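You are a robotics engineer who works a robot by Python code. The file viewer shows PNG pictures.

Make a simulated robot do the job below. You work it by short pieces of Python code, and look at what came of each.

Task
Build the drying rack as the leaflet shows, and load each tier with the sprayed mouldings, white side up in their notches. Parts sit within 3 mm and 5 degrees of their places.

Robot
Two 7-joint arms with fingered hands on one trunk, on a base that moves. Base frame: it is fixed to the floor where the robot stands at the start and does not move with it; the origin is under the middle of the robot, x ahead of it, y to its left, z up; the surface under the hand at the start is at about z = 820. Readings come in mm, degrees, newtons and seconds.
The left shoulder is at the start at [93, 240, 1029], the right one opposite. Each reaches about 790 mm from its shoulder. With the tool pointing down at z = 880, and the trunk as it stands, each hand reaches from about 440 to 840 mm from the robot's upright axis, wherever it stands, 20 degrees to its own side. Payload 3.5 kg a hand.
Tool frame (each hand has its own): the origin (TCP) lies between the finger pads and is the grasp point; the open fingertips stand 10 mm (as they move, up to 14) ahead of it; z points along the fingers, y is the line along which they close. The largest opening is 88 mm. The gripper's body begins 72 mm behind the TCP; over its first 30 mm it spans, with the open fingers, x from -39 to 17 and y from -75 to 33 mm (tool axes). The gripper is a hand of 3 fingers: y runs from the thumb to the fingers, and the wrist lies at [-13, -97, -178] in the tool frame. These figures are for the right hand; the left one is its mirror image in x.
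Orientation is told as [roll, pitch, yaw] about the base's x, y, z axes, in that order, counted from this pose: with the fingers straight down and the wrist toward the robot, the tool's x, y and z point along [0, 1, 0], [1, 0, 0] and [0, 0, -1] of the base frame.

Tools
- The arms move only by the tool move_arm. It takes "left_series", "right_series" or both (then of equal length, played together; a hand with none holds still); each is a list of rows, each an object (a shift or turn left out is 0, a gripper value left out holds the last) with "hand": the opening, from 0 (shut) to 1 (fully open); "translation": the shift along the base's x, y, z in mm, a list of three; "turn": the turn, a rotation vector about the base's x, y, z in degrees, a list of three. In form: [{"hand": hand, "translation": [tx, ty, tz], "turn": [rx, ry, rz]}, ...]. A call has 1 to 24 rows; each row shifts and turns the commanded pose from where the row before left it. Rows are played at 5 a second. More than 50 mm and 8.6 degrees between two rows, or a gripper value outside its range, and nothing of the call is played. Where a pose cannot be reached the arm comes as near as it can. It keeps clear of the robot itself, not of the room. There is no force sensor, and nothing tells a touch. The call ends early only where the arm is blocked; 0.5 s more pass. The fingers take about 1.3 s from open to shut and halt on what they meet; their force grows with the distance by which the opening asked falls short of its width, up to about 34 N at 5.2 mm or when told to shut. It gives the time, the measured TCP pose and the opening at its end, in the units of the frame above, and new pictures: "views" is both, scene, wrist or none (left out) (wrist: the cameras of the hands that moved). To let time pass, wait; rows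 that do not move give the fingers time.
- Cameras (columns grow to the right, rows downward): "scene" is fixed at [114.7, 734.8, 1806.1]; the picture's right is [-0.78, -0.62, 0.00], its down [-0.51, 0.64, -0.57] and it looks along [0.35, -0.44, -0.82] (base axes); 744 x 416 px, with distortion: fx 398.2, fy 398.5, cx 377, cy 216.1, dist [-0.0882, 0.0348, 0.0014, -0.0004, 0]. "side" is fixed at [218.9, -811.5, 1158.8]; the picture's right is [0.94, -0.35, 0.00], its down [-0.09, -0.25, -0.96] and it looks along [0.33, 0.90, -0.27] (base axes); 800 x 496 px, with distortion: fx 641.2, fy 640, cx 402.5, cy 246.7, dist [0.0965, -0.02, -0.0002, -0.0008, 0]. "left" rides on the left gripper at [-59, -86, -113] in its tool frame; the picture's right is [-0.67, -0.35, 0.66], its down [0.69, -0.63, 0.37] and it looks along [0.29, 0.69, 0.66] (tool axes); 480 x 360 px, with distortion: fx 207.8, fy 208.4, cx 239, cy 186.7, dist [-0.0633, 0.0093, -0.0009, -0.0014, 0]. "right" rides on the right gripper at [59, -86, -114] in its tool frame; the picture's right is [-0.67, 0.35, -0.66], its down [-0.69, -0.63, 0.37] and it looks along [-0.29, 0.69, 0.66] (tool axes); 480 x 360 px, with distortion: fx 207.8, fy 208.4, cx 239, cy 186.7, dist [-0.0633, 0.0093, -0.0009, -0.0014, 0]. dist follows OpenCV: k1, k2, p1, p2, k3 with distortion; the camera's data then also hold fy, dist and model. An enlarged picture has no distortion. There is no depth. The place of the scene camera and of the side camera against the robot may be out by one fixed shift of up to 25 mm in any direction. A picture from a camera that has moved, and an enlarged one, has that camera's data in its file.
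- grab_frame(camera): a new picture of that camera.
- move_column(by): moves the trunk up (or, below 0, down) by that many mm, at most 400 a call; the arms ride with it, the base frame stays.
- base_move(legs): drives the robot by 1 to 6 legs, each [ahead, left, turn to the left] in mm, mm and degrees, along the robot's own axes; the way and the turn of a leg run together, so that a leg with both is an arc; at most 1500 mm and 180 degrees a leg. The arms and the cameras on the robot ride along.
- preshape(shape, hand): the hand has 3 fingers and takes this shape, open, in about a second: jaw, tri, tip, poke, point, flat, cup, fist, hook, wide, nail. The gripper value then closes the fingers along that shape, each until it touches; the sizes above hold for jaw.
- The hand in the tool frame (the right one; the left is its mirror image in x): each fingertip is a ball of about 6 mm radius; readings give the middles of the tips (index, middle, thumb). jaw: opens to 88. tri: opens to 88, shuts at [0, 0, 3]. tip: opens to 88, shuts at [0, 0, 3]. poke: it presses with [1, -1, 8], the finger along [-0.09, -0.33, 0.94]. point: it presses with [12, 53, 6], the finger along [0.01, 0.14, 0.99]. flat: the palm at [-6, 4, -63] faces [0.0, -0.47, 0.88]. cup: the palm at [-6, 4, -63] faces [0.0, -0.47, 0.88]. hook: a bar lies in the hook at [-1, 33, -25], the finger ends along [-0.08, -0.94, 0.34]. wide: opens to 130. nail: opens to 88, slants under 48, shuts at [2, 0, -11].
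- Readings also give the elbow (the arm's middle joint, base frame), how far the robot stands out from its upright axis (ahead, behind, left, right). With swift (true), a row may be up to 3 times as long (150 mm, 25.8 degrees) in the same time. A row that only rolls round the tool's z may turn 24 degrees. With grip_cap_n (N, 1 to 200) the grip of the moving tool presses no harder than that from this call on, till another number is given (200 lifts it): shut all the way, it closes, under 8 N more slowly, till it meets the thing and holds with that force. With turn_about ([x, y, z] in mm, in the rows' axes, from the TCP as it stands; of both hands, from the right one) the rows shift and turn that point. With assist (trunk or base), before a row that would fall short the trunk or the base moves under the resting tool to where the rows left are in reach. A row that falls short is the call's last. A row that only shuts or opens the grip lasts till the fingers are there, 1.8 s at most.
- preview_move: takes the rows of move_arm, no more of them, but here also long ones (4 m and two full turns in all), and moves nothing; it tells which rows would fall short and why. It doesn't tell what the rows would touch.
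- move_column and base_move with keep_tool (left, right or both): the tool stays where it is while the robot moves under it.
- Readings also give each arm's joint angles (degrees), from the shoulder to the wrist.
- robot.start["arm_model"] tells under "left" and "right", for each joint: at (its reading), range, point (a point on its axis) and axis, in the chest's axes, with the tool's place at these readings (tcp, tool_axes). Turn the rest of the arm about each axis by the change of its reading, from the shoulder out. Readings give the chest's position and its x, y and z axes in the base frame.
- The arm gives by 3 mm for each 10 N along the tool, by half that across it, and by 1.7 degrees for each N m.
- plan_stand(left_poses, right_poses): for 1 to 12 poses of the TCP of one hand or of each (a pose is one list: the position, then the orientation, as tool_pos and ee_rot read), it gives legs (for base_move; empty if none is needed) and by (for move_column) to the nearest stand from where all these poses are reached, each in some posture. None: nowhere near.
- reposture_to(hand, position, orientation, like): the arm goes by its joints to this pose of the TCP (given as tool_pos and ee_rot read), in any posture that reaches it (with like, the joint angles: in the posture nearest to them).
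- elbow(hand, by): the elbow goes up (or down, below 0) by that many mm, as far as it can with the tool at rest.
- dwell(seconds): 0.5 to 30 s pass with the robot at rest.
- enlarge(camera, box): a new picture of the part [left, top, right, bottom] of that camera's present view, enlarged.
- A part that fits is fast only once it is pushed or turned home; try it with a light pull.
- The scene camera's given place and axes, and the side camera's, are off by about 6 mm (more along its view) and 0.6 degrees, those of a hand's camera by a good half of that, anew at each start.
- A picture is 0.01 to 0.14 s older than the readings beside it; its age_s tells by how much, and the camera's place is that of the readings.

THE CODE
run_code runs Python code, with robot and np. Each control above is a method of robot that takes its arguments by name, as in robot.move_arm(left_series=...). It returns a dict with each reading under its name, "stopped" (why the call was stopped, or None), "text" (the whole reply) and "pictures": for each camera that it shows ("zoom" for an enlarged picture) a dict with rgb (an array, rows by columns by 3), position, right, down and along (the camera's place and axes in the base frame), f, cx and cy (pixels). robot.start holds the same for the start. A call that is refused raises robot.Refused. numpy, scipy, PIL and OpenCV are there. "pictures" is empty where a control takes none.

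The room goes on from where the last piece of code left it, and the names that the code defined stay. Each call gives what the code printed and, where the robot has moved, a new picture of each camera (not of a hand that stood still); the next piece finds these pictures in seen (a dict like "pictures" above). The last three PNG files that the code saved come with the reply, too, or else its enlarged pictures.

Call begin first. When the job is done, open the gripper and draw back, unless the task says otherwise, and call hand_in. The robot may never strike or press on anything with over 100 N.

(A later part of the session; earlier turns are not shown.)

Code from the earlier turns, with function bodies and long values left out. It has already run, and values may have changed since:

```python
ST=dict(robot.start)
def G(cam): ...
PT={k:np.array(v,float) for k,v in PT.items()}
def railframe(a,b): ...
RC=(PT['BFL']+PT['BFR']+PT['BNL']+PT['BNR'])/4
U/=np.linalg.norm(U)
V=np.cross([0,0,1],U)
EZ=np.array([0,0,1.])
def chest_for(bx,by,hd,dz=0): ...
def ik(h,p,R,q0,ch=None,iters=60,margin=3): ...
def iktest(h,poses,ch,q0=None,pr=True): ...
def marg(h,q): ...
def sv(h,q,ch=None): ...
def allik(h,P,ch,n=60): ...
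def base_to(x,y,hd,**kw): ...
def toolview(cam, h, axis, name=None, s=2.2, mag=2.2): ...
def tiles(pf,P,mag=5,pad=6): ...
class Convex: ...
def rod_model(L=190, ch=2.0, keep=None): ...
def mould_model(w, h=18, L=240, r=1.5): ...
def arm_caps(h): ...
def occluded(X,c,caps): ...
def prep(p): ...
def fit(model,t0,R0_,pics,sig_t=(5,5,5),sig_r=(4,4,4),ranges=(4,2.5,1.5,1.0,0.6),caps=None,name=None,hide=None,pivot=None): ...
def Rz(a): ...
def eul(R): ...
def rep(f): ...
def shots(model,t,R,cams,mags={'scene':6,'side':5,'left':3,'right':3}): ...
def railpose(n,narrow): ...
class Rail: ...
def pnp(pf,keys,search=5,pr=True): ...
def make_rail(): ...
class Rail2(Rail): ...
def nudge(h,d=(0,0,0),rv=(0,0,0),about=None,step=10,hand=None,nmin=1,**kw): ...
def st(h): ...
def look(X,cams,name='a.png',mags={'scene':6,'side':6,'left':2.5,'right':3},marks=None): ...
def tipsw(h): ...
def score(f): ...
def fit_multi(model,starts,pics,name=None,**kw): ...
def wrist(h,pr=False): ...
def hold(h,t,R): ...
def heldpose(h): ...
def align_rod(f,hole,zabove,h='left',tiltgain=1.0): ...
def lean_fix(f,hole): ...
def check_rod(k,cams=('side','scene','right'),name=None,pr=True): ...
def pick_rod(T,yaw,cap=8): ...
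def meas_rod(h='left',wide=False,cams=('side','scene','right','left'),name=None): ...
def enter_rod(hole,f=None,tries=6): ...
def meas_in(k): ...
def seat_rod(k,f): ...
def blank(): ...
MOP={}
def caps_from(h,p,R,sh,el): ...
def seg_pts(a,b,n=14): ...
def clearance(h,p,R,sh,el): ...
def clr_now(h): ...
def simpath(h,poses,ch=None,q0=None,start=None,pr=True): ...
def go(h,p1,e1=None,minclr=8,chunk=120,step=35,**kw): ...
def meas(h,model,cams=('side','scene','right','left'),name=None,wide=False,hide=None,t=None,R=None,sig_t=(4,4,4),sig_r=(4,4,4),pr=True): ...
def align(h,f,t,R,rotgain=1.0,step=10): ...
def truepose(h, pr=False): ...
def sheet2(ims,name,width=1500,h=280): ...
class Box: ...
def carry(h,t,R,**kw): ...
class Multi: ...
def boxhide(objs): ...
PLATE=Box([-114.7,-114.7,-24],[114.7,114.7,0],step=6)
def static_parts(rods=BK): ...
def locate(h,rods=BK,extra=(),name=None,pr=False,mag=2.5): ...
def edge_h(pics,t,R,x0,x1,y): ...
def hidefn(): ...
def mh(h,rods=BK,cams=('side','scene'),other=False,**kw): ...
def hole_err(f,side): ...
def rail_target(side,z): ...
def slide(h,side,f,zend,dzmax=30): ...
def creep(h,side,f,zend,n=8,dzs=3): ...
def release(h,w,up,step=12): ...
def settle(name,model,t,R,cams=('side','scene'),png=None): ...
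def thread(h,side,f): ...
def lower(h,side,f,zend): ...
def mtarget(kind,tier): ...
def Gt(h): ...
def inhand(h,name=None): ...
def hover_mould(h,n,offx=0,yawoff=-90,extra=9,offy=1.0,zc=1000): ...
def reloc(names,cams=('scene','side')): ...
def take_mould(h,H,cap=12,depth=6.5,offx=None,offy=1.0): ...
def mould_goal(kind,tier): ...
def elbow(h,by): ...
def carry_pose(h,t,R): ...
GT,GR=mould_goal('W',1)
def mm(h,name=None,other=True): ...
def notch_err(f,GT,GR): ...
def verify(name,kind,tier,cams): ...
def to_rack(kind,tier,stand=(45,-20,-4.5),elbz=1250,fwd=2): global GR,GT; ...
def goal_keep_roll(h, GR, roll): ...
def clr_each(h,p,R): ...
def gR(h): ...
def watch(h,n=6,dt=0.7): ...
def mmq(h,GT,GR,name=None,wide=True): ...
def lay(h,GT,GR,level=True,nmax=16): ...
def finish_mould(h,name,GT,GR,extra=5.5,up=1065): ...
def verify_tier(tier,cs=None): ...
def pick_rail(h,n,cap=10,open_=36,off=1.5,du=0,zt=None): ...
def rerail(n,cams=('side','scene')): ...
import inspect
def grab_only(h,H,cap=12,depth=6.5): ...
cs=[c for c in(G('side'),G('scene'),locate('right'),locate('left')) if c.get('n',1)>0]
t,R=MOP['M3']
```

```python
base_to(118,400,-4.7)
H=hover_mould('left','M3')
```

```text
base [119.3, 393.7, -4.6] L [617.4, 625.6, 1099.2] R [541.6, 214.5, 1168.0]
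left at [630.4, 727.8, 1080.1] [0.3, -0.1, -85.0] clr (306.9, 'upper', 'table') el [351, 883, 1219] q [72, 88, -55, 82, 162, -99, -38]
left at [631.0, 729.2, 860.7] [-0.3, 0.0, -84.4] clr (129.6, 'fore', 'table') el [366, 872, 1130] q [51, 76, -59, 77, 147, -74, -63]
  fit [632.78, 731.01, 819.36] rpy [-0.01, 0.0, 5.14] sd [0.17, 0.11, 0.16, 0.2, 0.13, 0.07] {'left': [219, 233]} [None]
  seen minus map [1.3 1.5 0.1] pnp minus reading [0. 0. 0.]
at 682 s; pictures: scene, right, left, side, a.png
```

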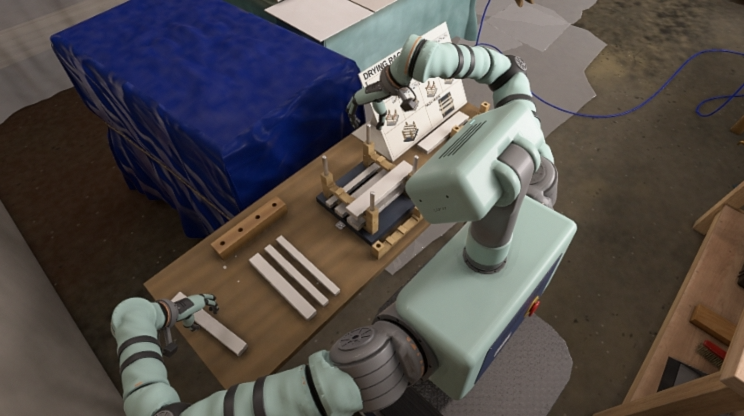

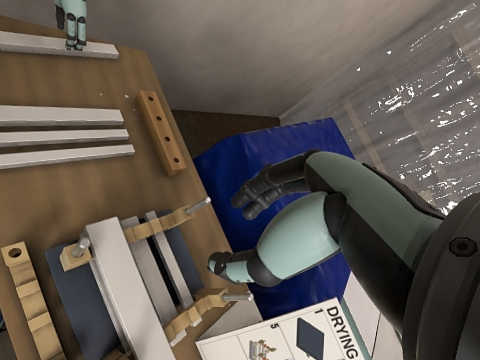

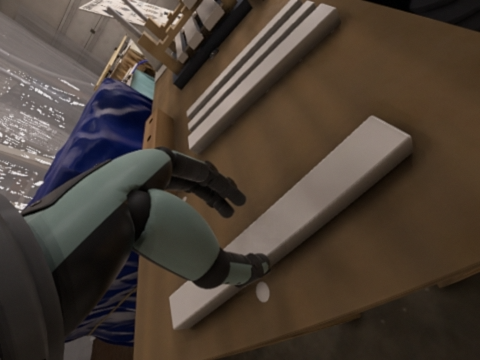

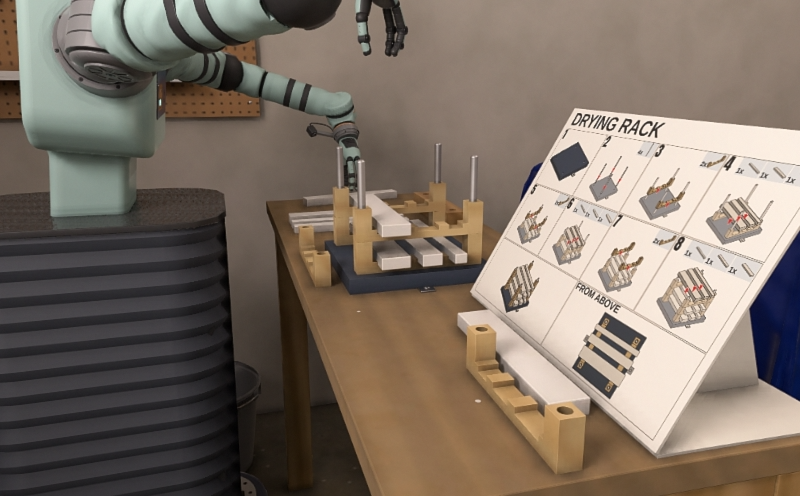

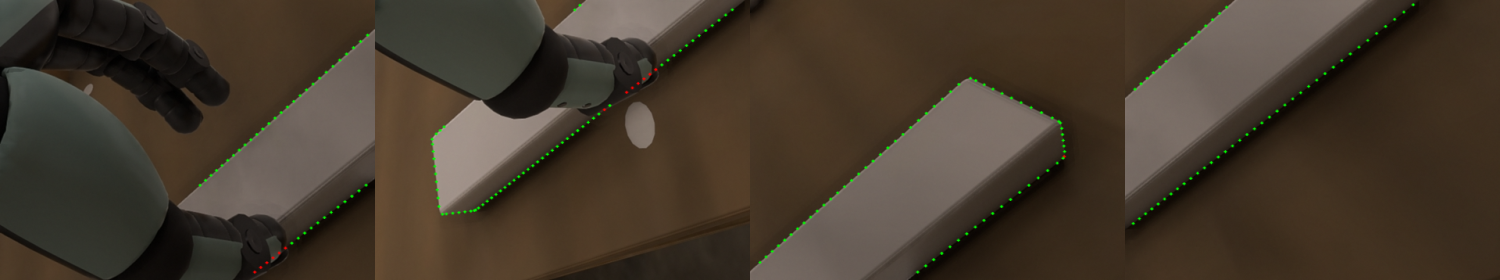

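```python
f=take_mould('left',H,cap=12,depth=6.5)
to_rack('M',2,stand=(48,-30,-4.7),elbz=1260)
pp,Rt=carry_pose('left',GT,GR); print(clr_each('left',pp,Rt))
```

```text
fit [632.78, 731.01, 819.35] rpy [-0.01, 0.0, 5.14] sd [0.17, 0.1, 0.16, 0.2, 0.13, 0.07] {'left': [220, 233]} [None]
  seen minus map [1.3 1.5 0.1]
left [630.4, 729.9, 834.8] [-0.1, -0.3, -84.9] w 40.6 tips [[-7.1, 26.9, 2.9], [7.1, 26.9, 2.2], [-0.3, -26.4, 1.9]] q [49, 73, -58, 74, 146, -73, -66] el [365.3, 868.6, 1116.7]
left [630.6, 729.7, 835.0] [-0.1, -0.3, -85.0] w 25.8 tips [[-7.2, 18.1, 3.8], [8.5, 19.3, 3.0], [-0.2, -21.1, 2.1]] q [49, 73, -58, 74, 146, -73, -66] el [367.0, 869.8, 1114.0]
  fit [633.44, 731.58, 870.11] rpy [0.39, 0.45, 4.91] sd [0.24, 0.22, 0.19, 0.76, 0.2, 0.11] {'left': [195, 197]} [None]
  in hand [ 1.3 -2.3 15. ] tips in part frame [[-8.5, -20.3, 11.3], [7.2, -21.5, 12.3], [-1.6, 18.9, 12.7]]
left at [632.9, 729.9, 1064.4] [-0.1, -0.2, -85.0] clr (304.3, 'upper', 'table') el [352, 884, 1217] q [72, 88, -58, 82, 162, -97, -40]
left at [619.5, 622.2, 1065.3] [0.4, -0.1, -8.1] clr (321.7, 'upper', 'table') el [349, 879, 1247] q [84, 90, -66, 125, 95, -78, 80]
base [50.1, -32.6, -4.4] L [547.4, 198.6, 1066.1] R [472.0, -210.8, 1169.0]
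left at [578.4, 172.0, 1058.8] [0.3, -0.2, -4.4] clr (98.3, 'fing', 'BFL') el [318, 429, 1235] q [86, 81, -67, 119, 93, -84, 87]
elbow [313.0, 425.2, 1255.9] [94, 82, -78, 119, 92, -78, 87] [578.4, 172.7, 1060.9]
  fit [575.57, 175.83, 1047.34] rpy [-0.66, 1.23, 82.72] sd [0.22, 0.39, 0.34, 0.28, 0.96, 0.16] {'left': [133, 185]} [None]
  in hand [ 2.9 -3.1 13.6] tips in part frame [[-9.3, -22.0, 9.7], [3.8, -21.3, 10.6], [-3.0, 18.3, 11.8]]
   [579, 169, 918] -1 err 0 marg 24 clr 11 cam BNR [79, 73, -84, 117, 67, -71, 99] el [343, 414, 1189]
{'BNL': (56.6, 'wrist'), 'BNR': (11.4, 'cam')}
at 700 s; pictures: scene, right, left, side, b.png, a.png
```

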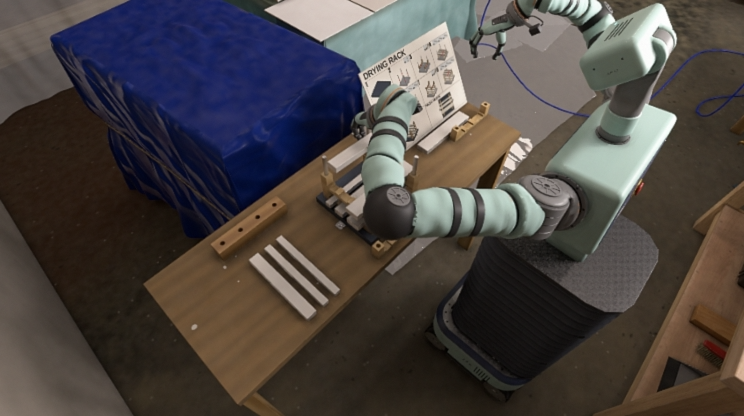

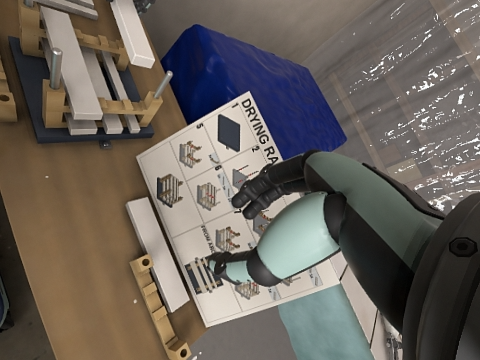

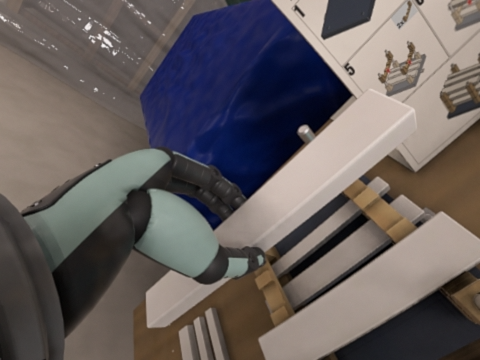

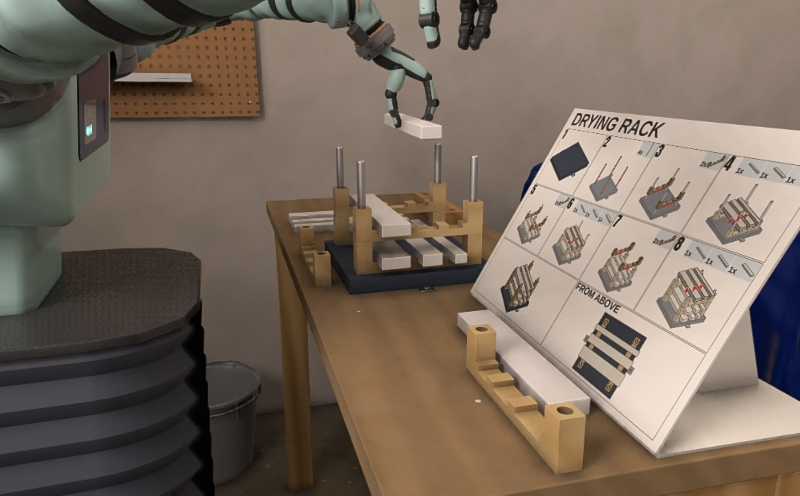

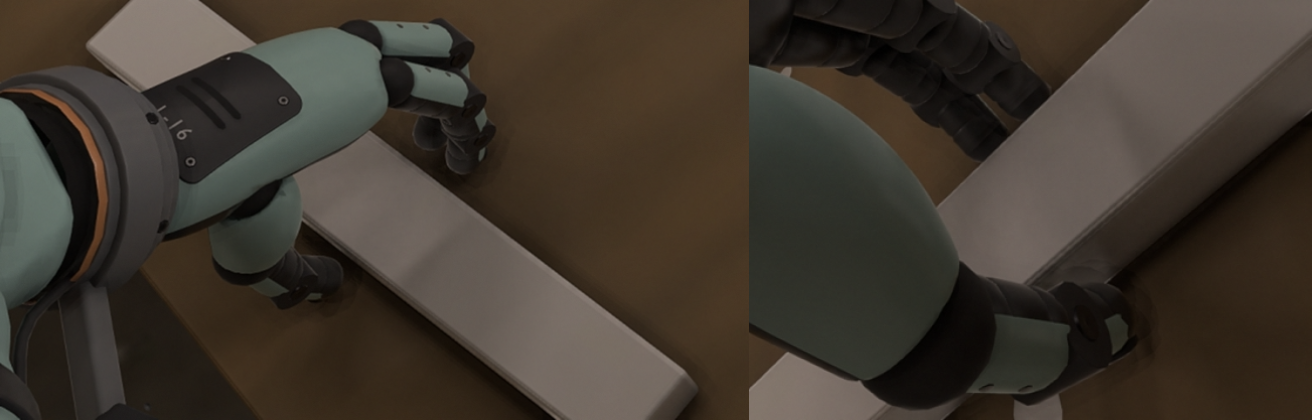

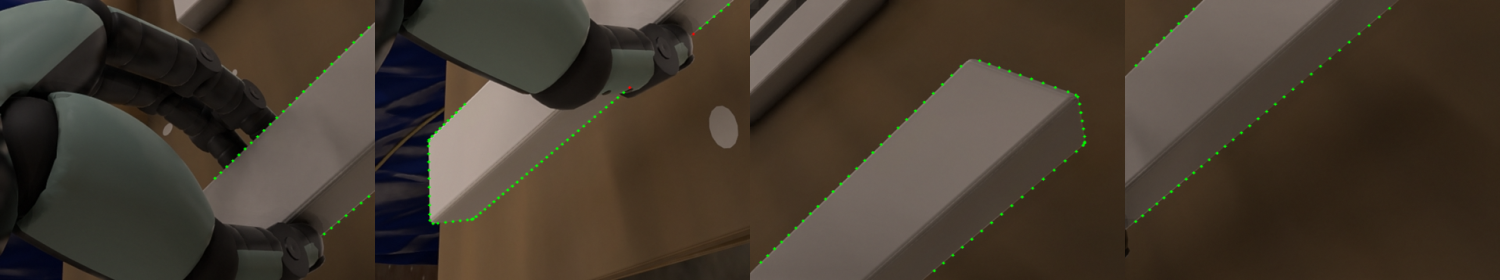

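```python
go('right',[470,-170,1130],[0,0,25])
f,e=mmq('left',GT,GR)
carry('left',GT+EZ*90,GR,step=15); f,e=mmq('left',GT,GR)
carry('left',GT+EZ*28,GR,step=12); f,e=mmq('left',GT,GR)
pp,Rt=carry_pose('left',GT,GR); print(clr_each('left',pp,Rt))
look(PT['BNR']+[0,0,180],['side','right'],mags={'side':5,'right':3})
```

```text
right at [470.8, -171.8, 1129.9] [0.0, -0.1, 25.3] clr (226.6, 'fing', 'leaflet') el [313, -486, 1212] q [85, 64, -44, 126, 112, -103, 83]
   ends [[0.8, 0.9, 141.2], [-3.9, 0.9, 139.7]] roll 2.0 {'side': 158, 'scene': 146, 'left': 101, 'right': 31} (99.6, 'fing', 'BFL') 25.6
left at [578.9, 170.8, 1010.4] [-0.4, -2.4, -3.0] clr (74.2, 'fing', 'BFL') el [317, 429, 1237] q [91, 82, -82, 122, 80, -74, 94]
   ends [[-1.0, -0.3, 90.1], [1.9, -0.3, 90.4]] roll -0.3 {'side': 160, 'scene': 118, 'left': 228, 'right': 49} (74.2, 'fing', 'BFL') 25.6
left at [578.9, 171.4, 947.2] [-0.4, -2.2, -3.9] clr (37.1, 'cam', 'BNR') el [324, 426, 1210] q [81, 78, -84, 120, 67, -68, 97]
   ends [[-0.5, -0.1, 27.0], [-0.6, -0.1, 27.9]] roll -0.6 {'side': 161, 'scene': 120, 'left': 165, 'right': 183} (37.1, 'cam', 'BNR') 25.6
{'BNL': (48.4, 'wrist'), 'BNR': (14.3, 'cam')}
at 703 s; pictures: scene, right, left, side, a.png
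```

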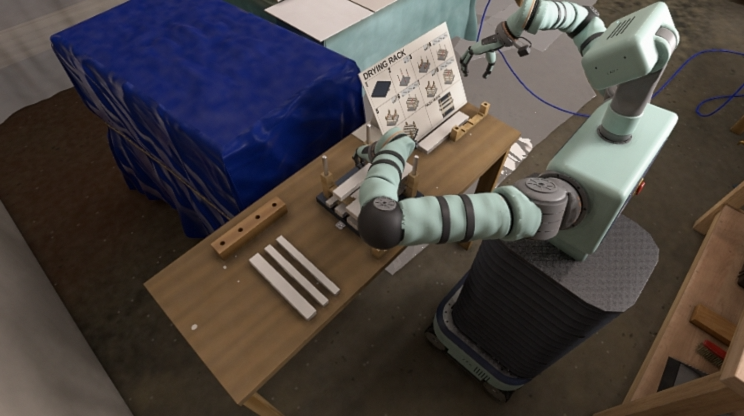

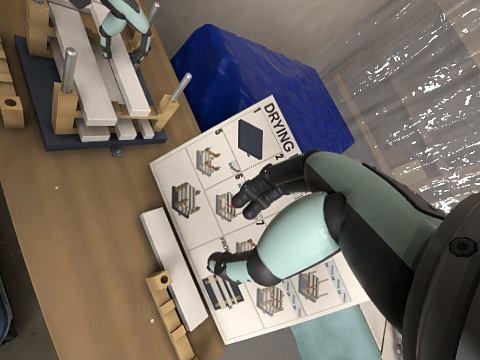

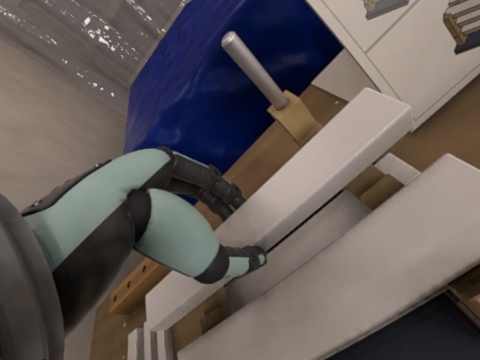

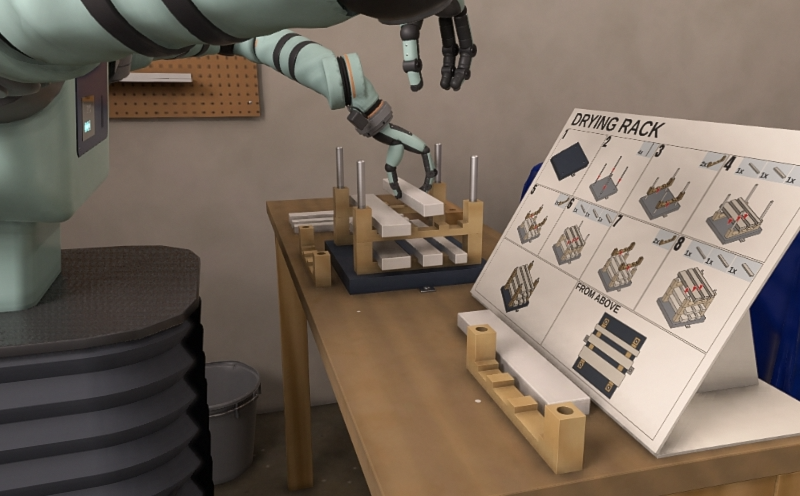

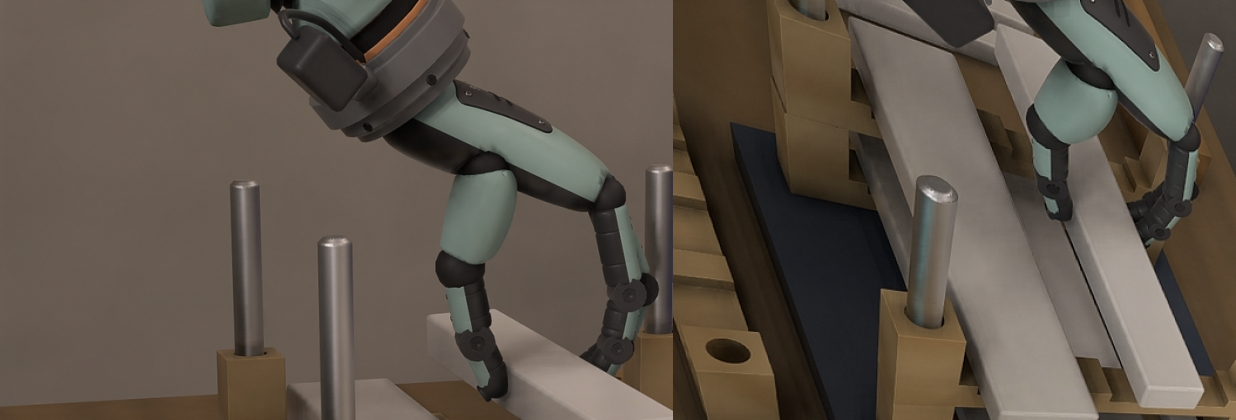

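```python
f,e=lay('left',GT,GR); look(GT-V*85,['side','right'],mags={'side':8,'right':5})
```

```text
ends [[-0.5, -0.1, 27.0], [-0.7, -0.1, 28.0]] roll -0.5 {'side': 157, 'scene': 125, 'left': 156, 'right': 172} (37.1, 'cam', 'BNR') 25.6
   ends [[-0.2, -0.1, 10.5], [-0.4, -0.1, 9.9]] roll -0.6 {'side': 170, 'scene': 95, 'left': 81, 'right': 142} (21.1, 'cam', 'BNR') 25.6
   ends [[-3.0, -1.1, 7.5], [2.9, -1.0, 6.6]] roll -0.6 {'side': 144, 'scene': 77, 'left': 191, 'right': 166} (17.0, 'cam', 'BNR') 25.6
   ends [[-0.9, 0.2, 6.4], [1.8, 0.3, 8.1]] roll -0.3 {'side': 167, 'scene': 50, 'left': 155, 'right': 191} (22.7, 'cam', 'BNR') 25.6
   ends [[0.7, 1.0, 9.8], [-2.5, 1.1, 11.3]] roll 1.0 {'side': 108, 'scene': 104, 'left': 150, 'right': 157} (25.9, 'cam', 'BNR') 25.8
   ends [[0.2, -0.3, 8.7], [-0.1, -0.3, 9.0]] roll -0.9 {'side': 173, 'scene': 127, 'left': 159, 'right': 159} (20.0, 'cam', 'BNR') 25.8
   ends [[0.0, -0.7, 3.7], [-0.7, -0.7, 4.4]] roll 0.0 {'side': 149, 'scene': 91, 'left': 52, 'right': 81} (18.9, 'cam', 'BNR') 25.8
   ends [[-0.3, 0.6, 1.2], [0.4, 0.6, 0.4]] roll 3.5 {'side': 106, 'scene': 65, 'left': 118, 'right': 92} (14.5, 'cam', 'BNR') 25.9
   ends [[0.2, 0.1, 0.5], [0.4, 0.1, 0.3]] roll 2.1 {'side': 96, 'scene': 77, 'left': 135, 'right': 87} (11.3, 'cam', 'BNR') 25.9
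at 709 s; pictures: scene, left, side, a.png
```

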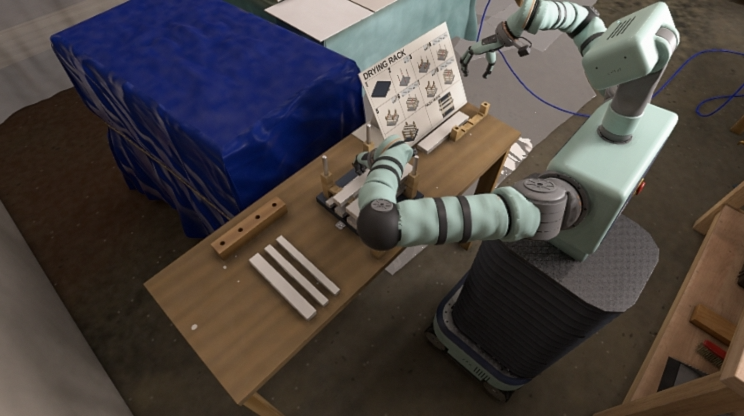

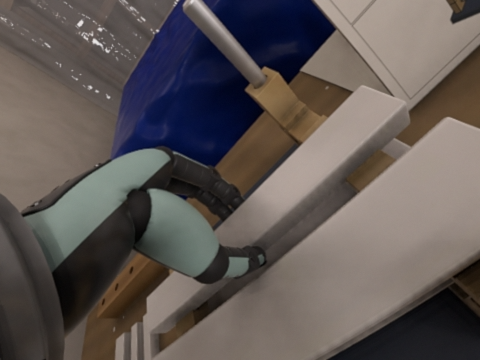

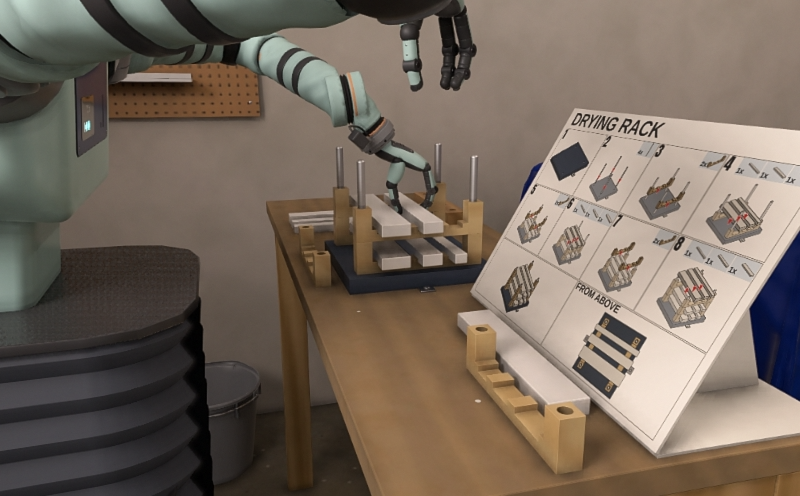

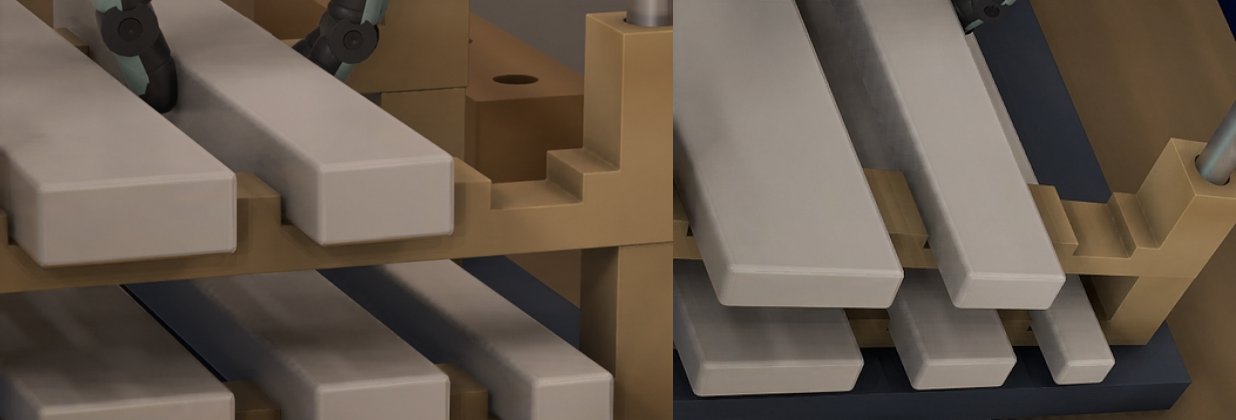

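```python
finish_mould('left','M@2',GT,GR,extra=4.5)
go('left',[545,200,1100],[0,0,-8])
cs=[c for c in(G('side'),G('scene'),locate('right'),locate('left')) if c.get('n',1)>0]; verify('M@2','M',2,cs); verify('W@2','W',2,cs)
reloc(['N1','N2','M2'])
go('right',[470,-200,1170],[0,0,25])
base_to(85,200,-4.7)
H=hover_mould('left','N1',extra=8)
```

```text
open 36.0 [[-6.7, 23.8, 3.5], [7.1, 24.1, 2.8], [-0.1, -25.3, 2.2]] -2.7
left at [578.9, 168.6, 1065.4] [0.6, -2.0, -4.9] clr (103.1, 'fing', 'BFR') el [313, 425, 1264] q [95, 82, -79, 120, 90, -77, 88]
left at [545.4, 201.2, 1099.8] [-0.3, 0.0, -8.3] clr (126.4, 'thumb', 'BNL') el [267, 449, 1276] q [97, 92, -76, 123, 101, -77, 76]
  fit [576.6, 172.55, 903.76] rpy [-2.87, 0.03, 85.34] sd [0.12, 0.13, 0.11, 0.08, 0.54, 0.04] {'side': [92, 123], 'scene': [43, 216], 'right': [151, 283], 'left': [174, 398]} [None, None, 2047, 1254]
M@2 error (fwd,left,up) [0.91, 0.07, -0.56] deg [-0.26, -2.86, -0.21]
  fit [518.44, 176.13, 903.9] rpy [-0.72, 0.04, 85.41] sd [0.06, 0.12, 0.09, 0.07, 0.3, 0.04] {'side': [84, 121], 'scene': [73, 130], 'right': [184, 235], 'left': [310, 346]} [None, None, 2047, 1254]
W@2 error (fwd,left,up) [-0.84, -0.89, -0.43] deg [-0.1, -0.71, -0.14]
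N1 [ 0. -0.  0.] -4.48 {'scene': [261, 279], 'side': [45, 61]}
N2 [ 0.1 -0.   0. ] -4.44 {'scene': [258, 274], 'side': [42, 46]}
M2 [ 0.1 -0.7  0. ] -4.53 {'scene': [253, 273], 'side': [48, 54]}
right at [470.3, -201.0, 1170.4] [0.0, -0.1, 24.8] clr (245.0, 'fing', 'leaflet') el [290, -500, 1234] q [87, 69, -41, 123, 119, -104, 78]
base [77.9, 195.7, -4.3] L [579.7, 434.1, 1099.8] R [504.2, 32.9, 1170.9]
left at [555.9, 451.5, 1078.9] [-0.2, -0.2, -94.7] clr (171.7, 'fing', 'BNL') el [319, 684, 1239] q [81, 87, -66, 98, 160, -89, -39]
left at [555.0, 453.5, 862.4] [0.1, 0.2, -94.5] clr (131.8, 'fore', 'table') el [335, 674, 1146] q [58, 76, -69, 93, 142, -65, -61]
  fit [556.58, 456.0, 819.94] rpy [0.0, -0.01, -4.52] sd [0.21, 0.11, 0.21, 0.2, 0.15, 0.09] {'left': [243, 247]} [None]
  seen minus map [0.7 1.5 0.6] pnp minus reading [-0.4 -0.7 -0.3]
at 726 s; pictures: scene, right, left, side, a.png
```

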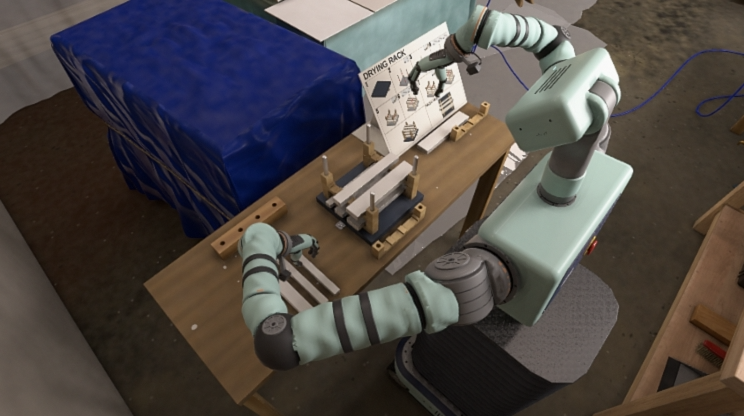

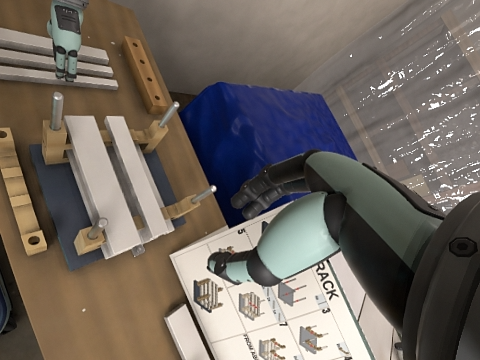

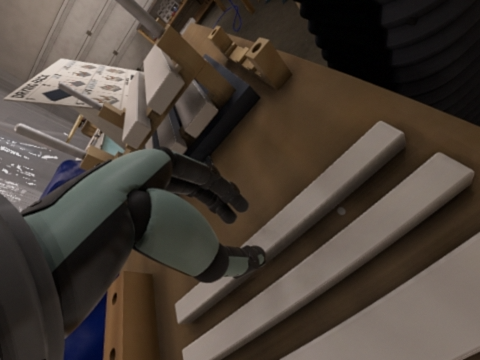

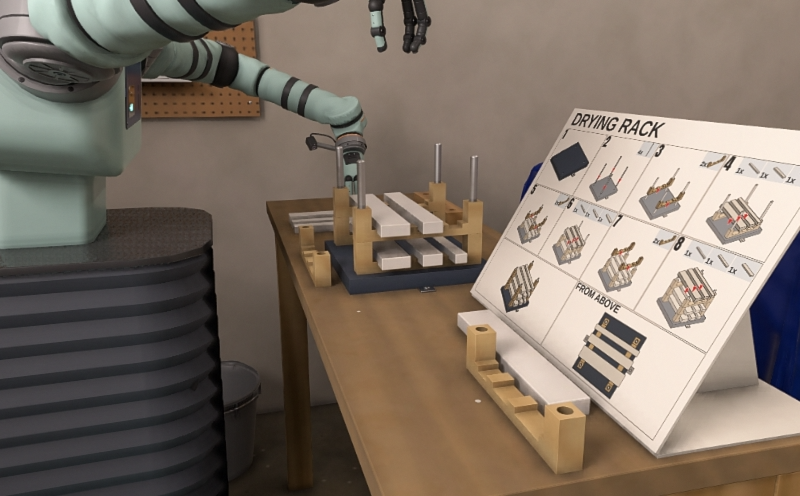

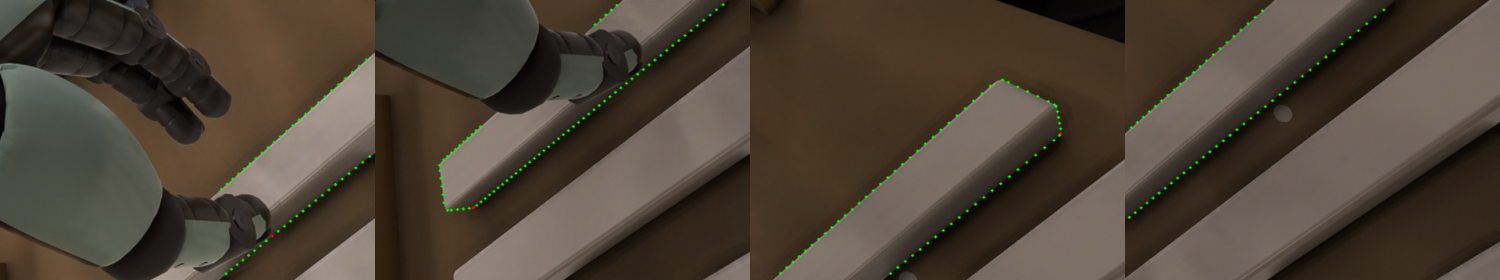

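```python
f=take_mould('left',H,cap=8,depth=5.3)
to_rack('N',2,stand=(52,-40,-4.7),elbz=1270)
pp,Rt=carry_pose('left',GT,GR); print(clr_each('left',pp,Rt))
look(RC+U*(-10)-V*110+EZ*65,['side'],'b.png',mags={'side':6})
```

```text
fit [556.57, 455.99, 819.93] rpy [0.0, -0.02, -4.52] sd [0.21, 0.11, 0.21, 0.2, 0.15, 0.09] {'left': [240, 247]} [None]
  seen minus map [0.7 1.4 0.6]
left [556.7, 456.2, 832.9] [0.3, -0.2, -94.4] w 28.0 tips [[-6.9, 20.0, 3.0], [6.4, 20.2, 4.0], [0.8, -20.6, 3.3]] q [55, 73, -69, 89, 140, -63, -64] el [339.1, 670.7, 1127.4]
left [556.6, 456.3, 832.9] [0.3, -0.1, -94.4] w 14.3 tips [[-7.0, 12.3, 2.8], [8.2, 12.7, 3.9], [0.2, -15.4, 2.3]] q [55, 73, -69, 89, 140, -63, -64] el [339.1, 670.7, 1127.4]
  fit [557.69, 457.64, 869.13] rpy [0.03, 0.24, -4.3] sd [0.34, 0.24, 0.23, 1.57, 0.25, 0.15] {'left': [182, 182]} [None]
  in hand [ 0.8 -2.  12.9] tips in part frame [[-8.5, -14.7, 9.8], [7.3, -14.7, 9.1], [-0.6, 13.0, 9.8]]
left at [557.3, 455.9, 1067.4] [0.3, -0.1, -94.4] clr (170.0, 'fing', 'BNL') el [313, 684, 1236] q [80, 88, -65, 98, 160, -88, -40]
left at [577.6, 425.3, 1062.7] [-0.1, -0.3, -8.2] clr (172.6, 'fing', 'BFL') el [313, 682, 1262] q [94, 91, -78, 126, 94, -74, 81]
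base [59.2, -38.6, -4.6] L [551.1, 187.6, 1062.3] R [478.2, -206.6, 1170.5]
left at [621.7, 169.3, 1061.8] [0.8, -0.3, -4.9] clr (94.7, 'fing', 'BFL') el [341, 411, 1251] q [95, 78, -78, 110, 93, -77, 81]
elbow [334.9, 407.1, 1265.3] [99, 78, -85, 110, 92, -74, 81] [622.1, 169.7, 1060.2]
  fit [620.63, 169.72, 1047.51] rpy [0.1, 0.83, 86.38] sd [0.25, 0.35, 0.23, 0.24, 1.54, 0.16] {'left': [179, 181]} [None]
  in hand [-0.2 -1.5 12.7] tips in part frame [[-6.9, -14.5, 9.9], [7.2, -14.6, 8.6], [0.4, 13.5, 10.5]]
   [621, 169, 917] -5 err 0 marg 33 clr 37 cam BNR [83, 71, -89, 108, 67, -61, 89] el [360, 398, 1198]
{'BNL': (72.8, 'wrist'), 'BNR': (36.7, 'cam')}
at 743 s; pictures: scene, right, left, side, a.png, b.png
```

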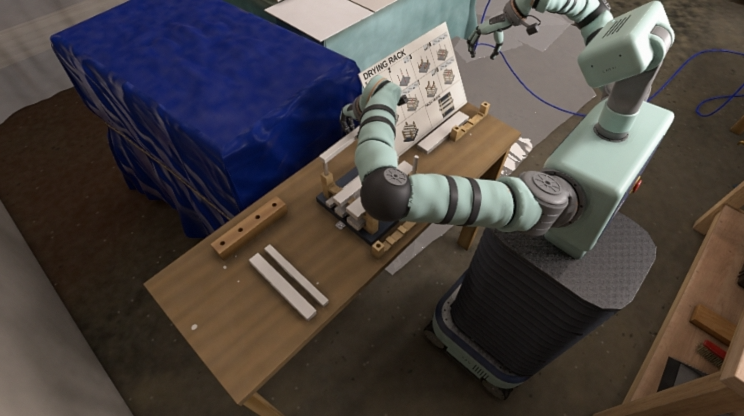

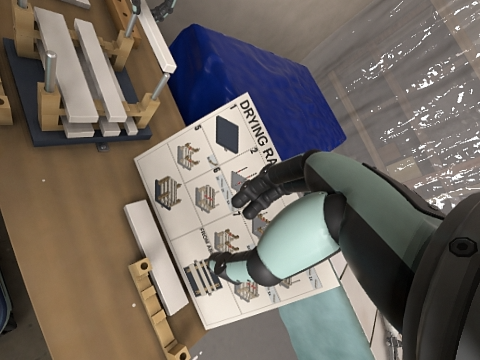

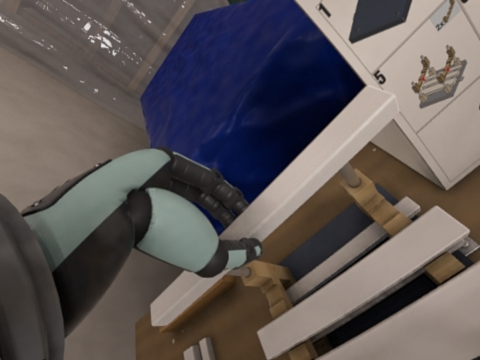

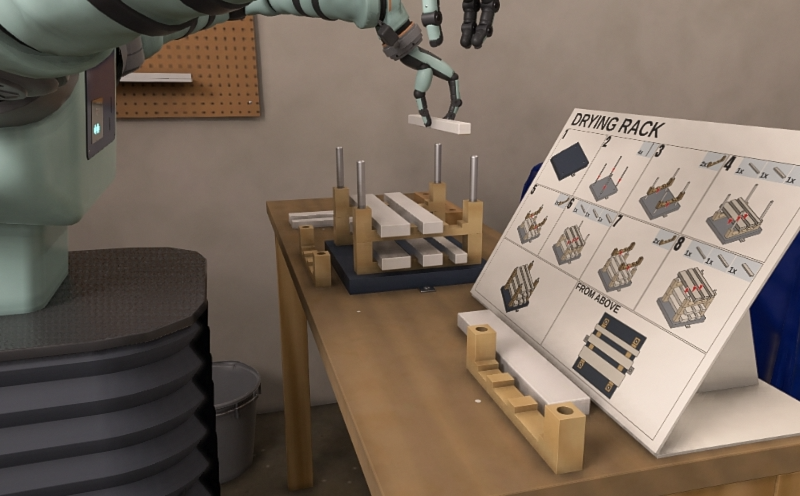

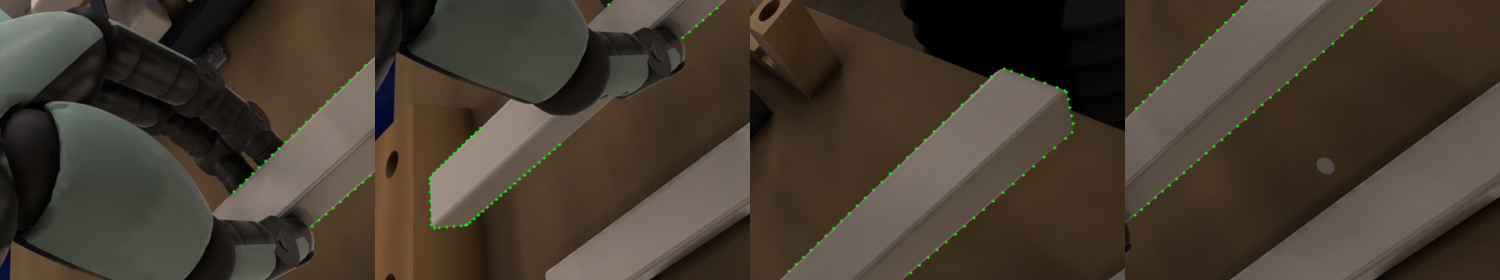

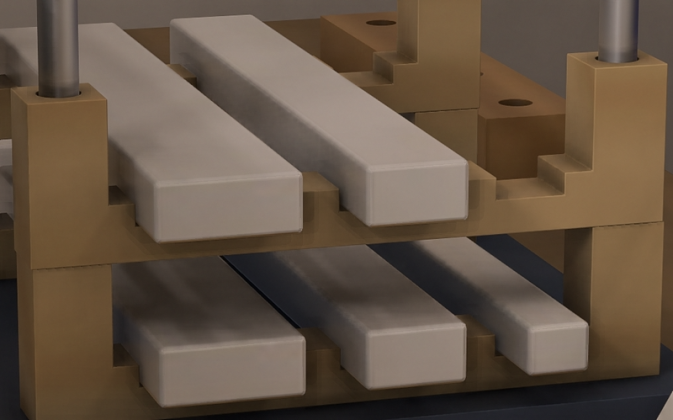

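```python
src=inspect.getsource(lay).replace("(0.7 if zs.min()>7.5 else 0.3)","(0.25 if zs.min()>7.5 else 0.1)"); exec(src); LAYSRC=src
go('right',[470,-170,1130],[0,0,25])
f,e=mmq('left',GT,GR)
carry('left',GT+EZ*90-U*5,GR,step=15); f,e=mmq('left',GT,GR)
carry('left',GT+EZ*28-U*1,GR,step=12); st('left')
f,e=lay('left',GT,GR); look(GT-V*85,['side','right'],mags={'side':8,'right':5})
```

```text
right at [467.7, -169.7, 1131.9] [-0.1, -0.1, 24.7] clr (230.3, 'fing', 'leaflet') el [321, -490, 1223] q [87, 64, -45, 128, 112, -103, 86]
   ends [[-1.1, 0.6, 141.5], [-1.0, 0.7, 144.4]] roll 3.1 {'side': 143, 'scene': 125, 'left': 66, 'right': 54} (93.5, 'fing', 'BFL') 15.1
left at [617.8, 169.2, 1007.4] [1.4, -3.2, -4.4] clr (66.0, 'fing', 'BFL') el [341, 411, 1241] q [92, 78, -86, 114, 78, -69, 88]
   ends [[-5.4, 0.4, 90.1], [-4.2, 0.4, 90.7]] roll 0.6 {'side': 131, 'scene': 100, 'left': 14, 'right': 206} (66.0, 'fing', 'BFL') 15.1
left at [621.1, 168.2, 945.8] [1.7, -4.0, -5.0] clr (46.1, 'cam', 'BNR') el [354, 405, 1210] q [85, 74, -88, 113, 65, -64, 93]
left [621.1, 168.2, 945.8] [1.7, -4.0, -5.0] w 15.1 tips [[-6.7, 13.1, 2.7], [7.4, 13.0, 4.3], [0.2, -15.0, 2.1]] q [85, 74, -88, 113, 65, -64, 93] el [353.7, 404.7, 1210.3]
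   ends [[-0.1, 0.6, 27.9], [-1.2, 0.6, 27.7]] roll -1.1 {'side': 133, 'scene': 113, 'left': 55, 'right': 143} (46.1, 'cam', 'BNR') 15.1
   ends [[0.8, -0.1, 9.1], [-0.4, -0.1, 10.3]] roll -0.8 {'side': 136, 'scene': 91, 'left': 134, 'right': 161} (36.0, 'cam', 'BNR') 16.1
   ends [[1.0, 0.3, 4.2], [-0.9, 0.3, 4.7]] roll -0.5 {'side': 117, 'scene': 113, 'left': 87, 'right': 153} (32.3, 'cam', 'BNR') 17.1
   ends [[0.7, -0.3, 0.1], [-1.3, -0.3, 0.3]] roll -0.4 {'side': 73, 'scene': 100, 'left': 49, 'right': 120} (27.6, 'cam', 'BNR') 17.1
at 750 s; pictures: scene, right, left, side, a.png
```

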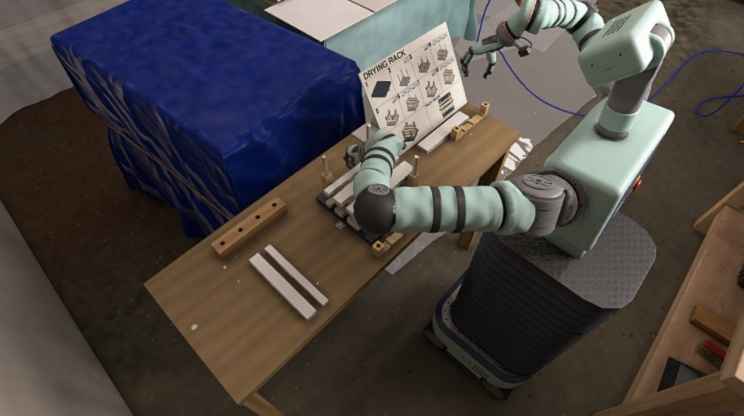

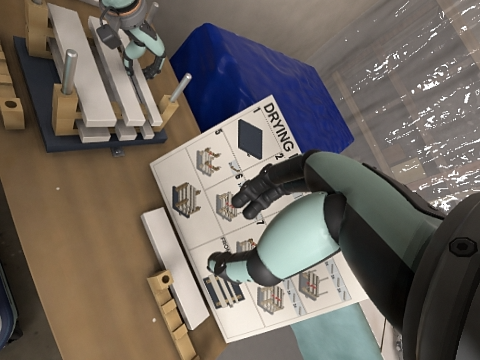

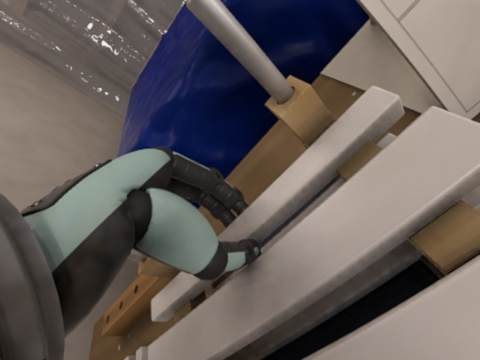

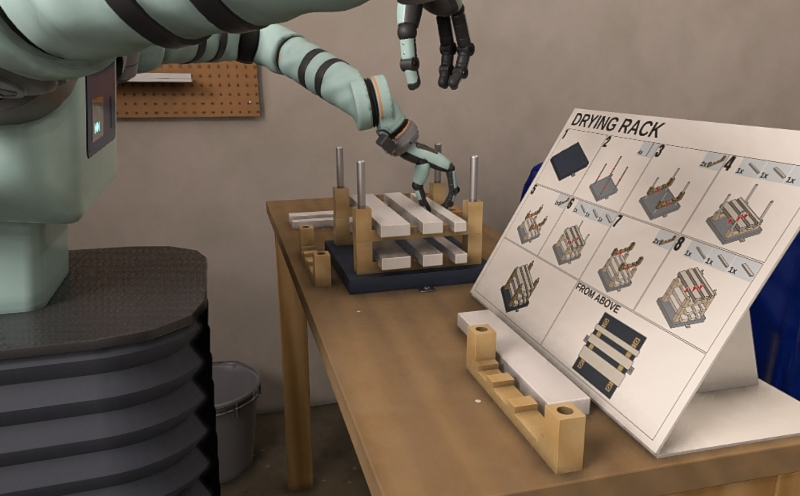

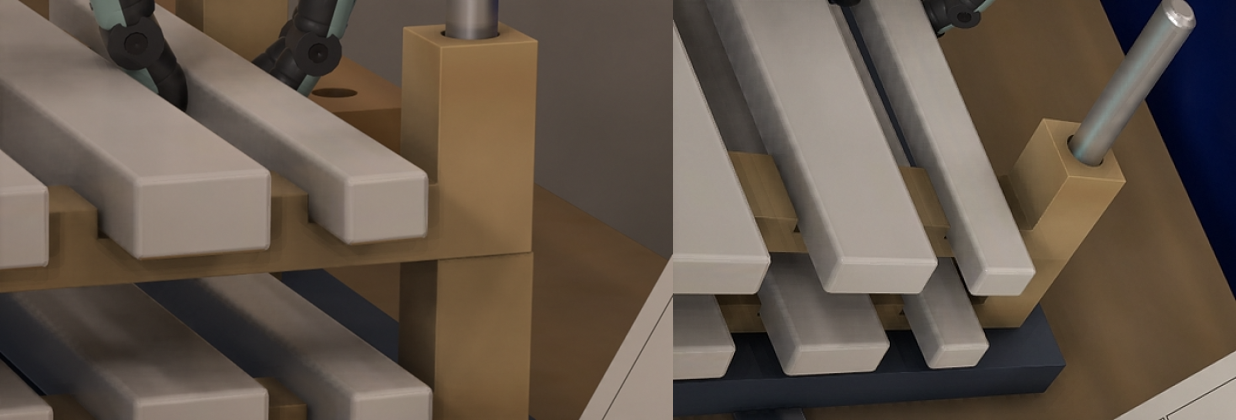

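```python
finish_mould('left','N@2',GT,GR,extra=4)
go('left',[545,200,1100],[0,0,-8])
verify_tier(2)
look(RC+EZ*65,['side','right','left'],'b.png',mags={'side':4.5,'right':2.5,'left':1.5})
for k in ('r1','r6'): rerail(k)
print(PLATE.__dict__.keys() if hasattr(PLATE,'__dict__') else PLATE)
```

```text
open 22.1 [[-6.3, 16.4, 2.3], [5.9, 17.5, 4.4], [1.1, -17.6, 2.3]] -1.3
left at [619.8, 168.4, 1065.0] [1.9, -3.3, -3.9] clr (98.9, 'fing', 'BFL') el [335, 407, 1270] q [98, 79, -84, 113, 88, -75, 86]
left at [545.0, 200.8, 1100.7] [0.3, -0.4, -7.7] clr (127.3, 'thumb', 'BNL') el [264, 448, 1282] q [101, 94, -80, 125, 100, -76, 78]
  fit [518.02, 176.27, 904.01] rpy [0.71, -0.06, 85.64] sd [0.06, 0.1, 0.09, 0.06, 0.28, 0.03] {'side': [93, 122], 'scene': [85, 138], 'right': [119, 233], 'left': [336, 347]} [None, None, 1703, 827]
W@2 error (fwd,left,up) [-1.27, -0.78, -0.31] deg [0.11, 0.7, 0.1]
  fit [574.6, 172.48, 903.9] rpy [-0.03, -0.19, 85.72] sd [0.1, 0.09, 0.1, 0.06, 0.51, 0.04] {'side': [92, 123], 'scene': [61, 218], 'right': [187, 284], 'left': [224, 397]} [None, None, 1703, 827]
M@2 error (fwd,left,up) [-1.07, -0.16, -0.43] deg [0.19, -0.05, 0.17]
  fit [619.66, 168.21, 903.63] rpy [-0.88, -0.1, 85.32] sd [0.19, 0.14, 0.14, 0.12, 0.96, 0.07] {'side': [80, 112], 'scene': [106, 257], 'right': [242, 274], 'left': [209, 237]} [None, None, 1703, 827]
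N@2 error (fwd,left,up) [0.19, -0.92, -0.69] deg [0.03, -0.89, -0.22]
r1 moved [-0.  -0.2 -0. ] [-0.   0.  85.4] {'side': [264, 332], 'scene': [85, 111]}
r6 moved [ 0.  0. -0.] [-0.   0.  85.6] {'side': [317, 432], 'scene': [245, 370]}
dict_keys(['lo', 'hi', 'X', 'T', 'N'])
at 757 s; pictures: scene, left, side, b.png
```

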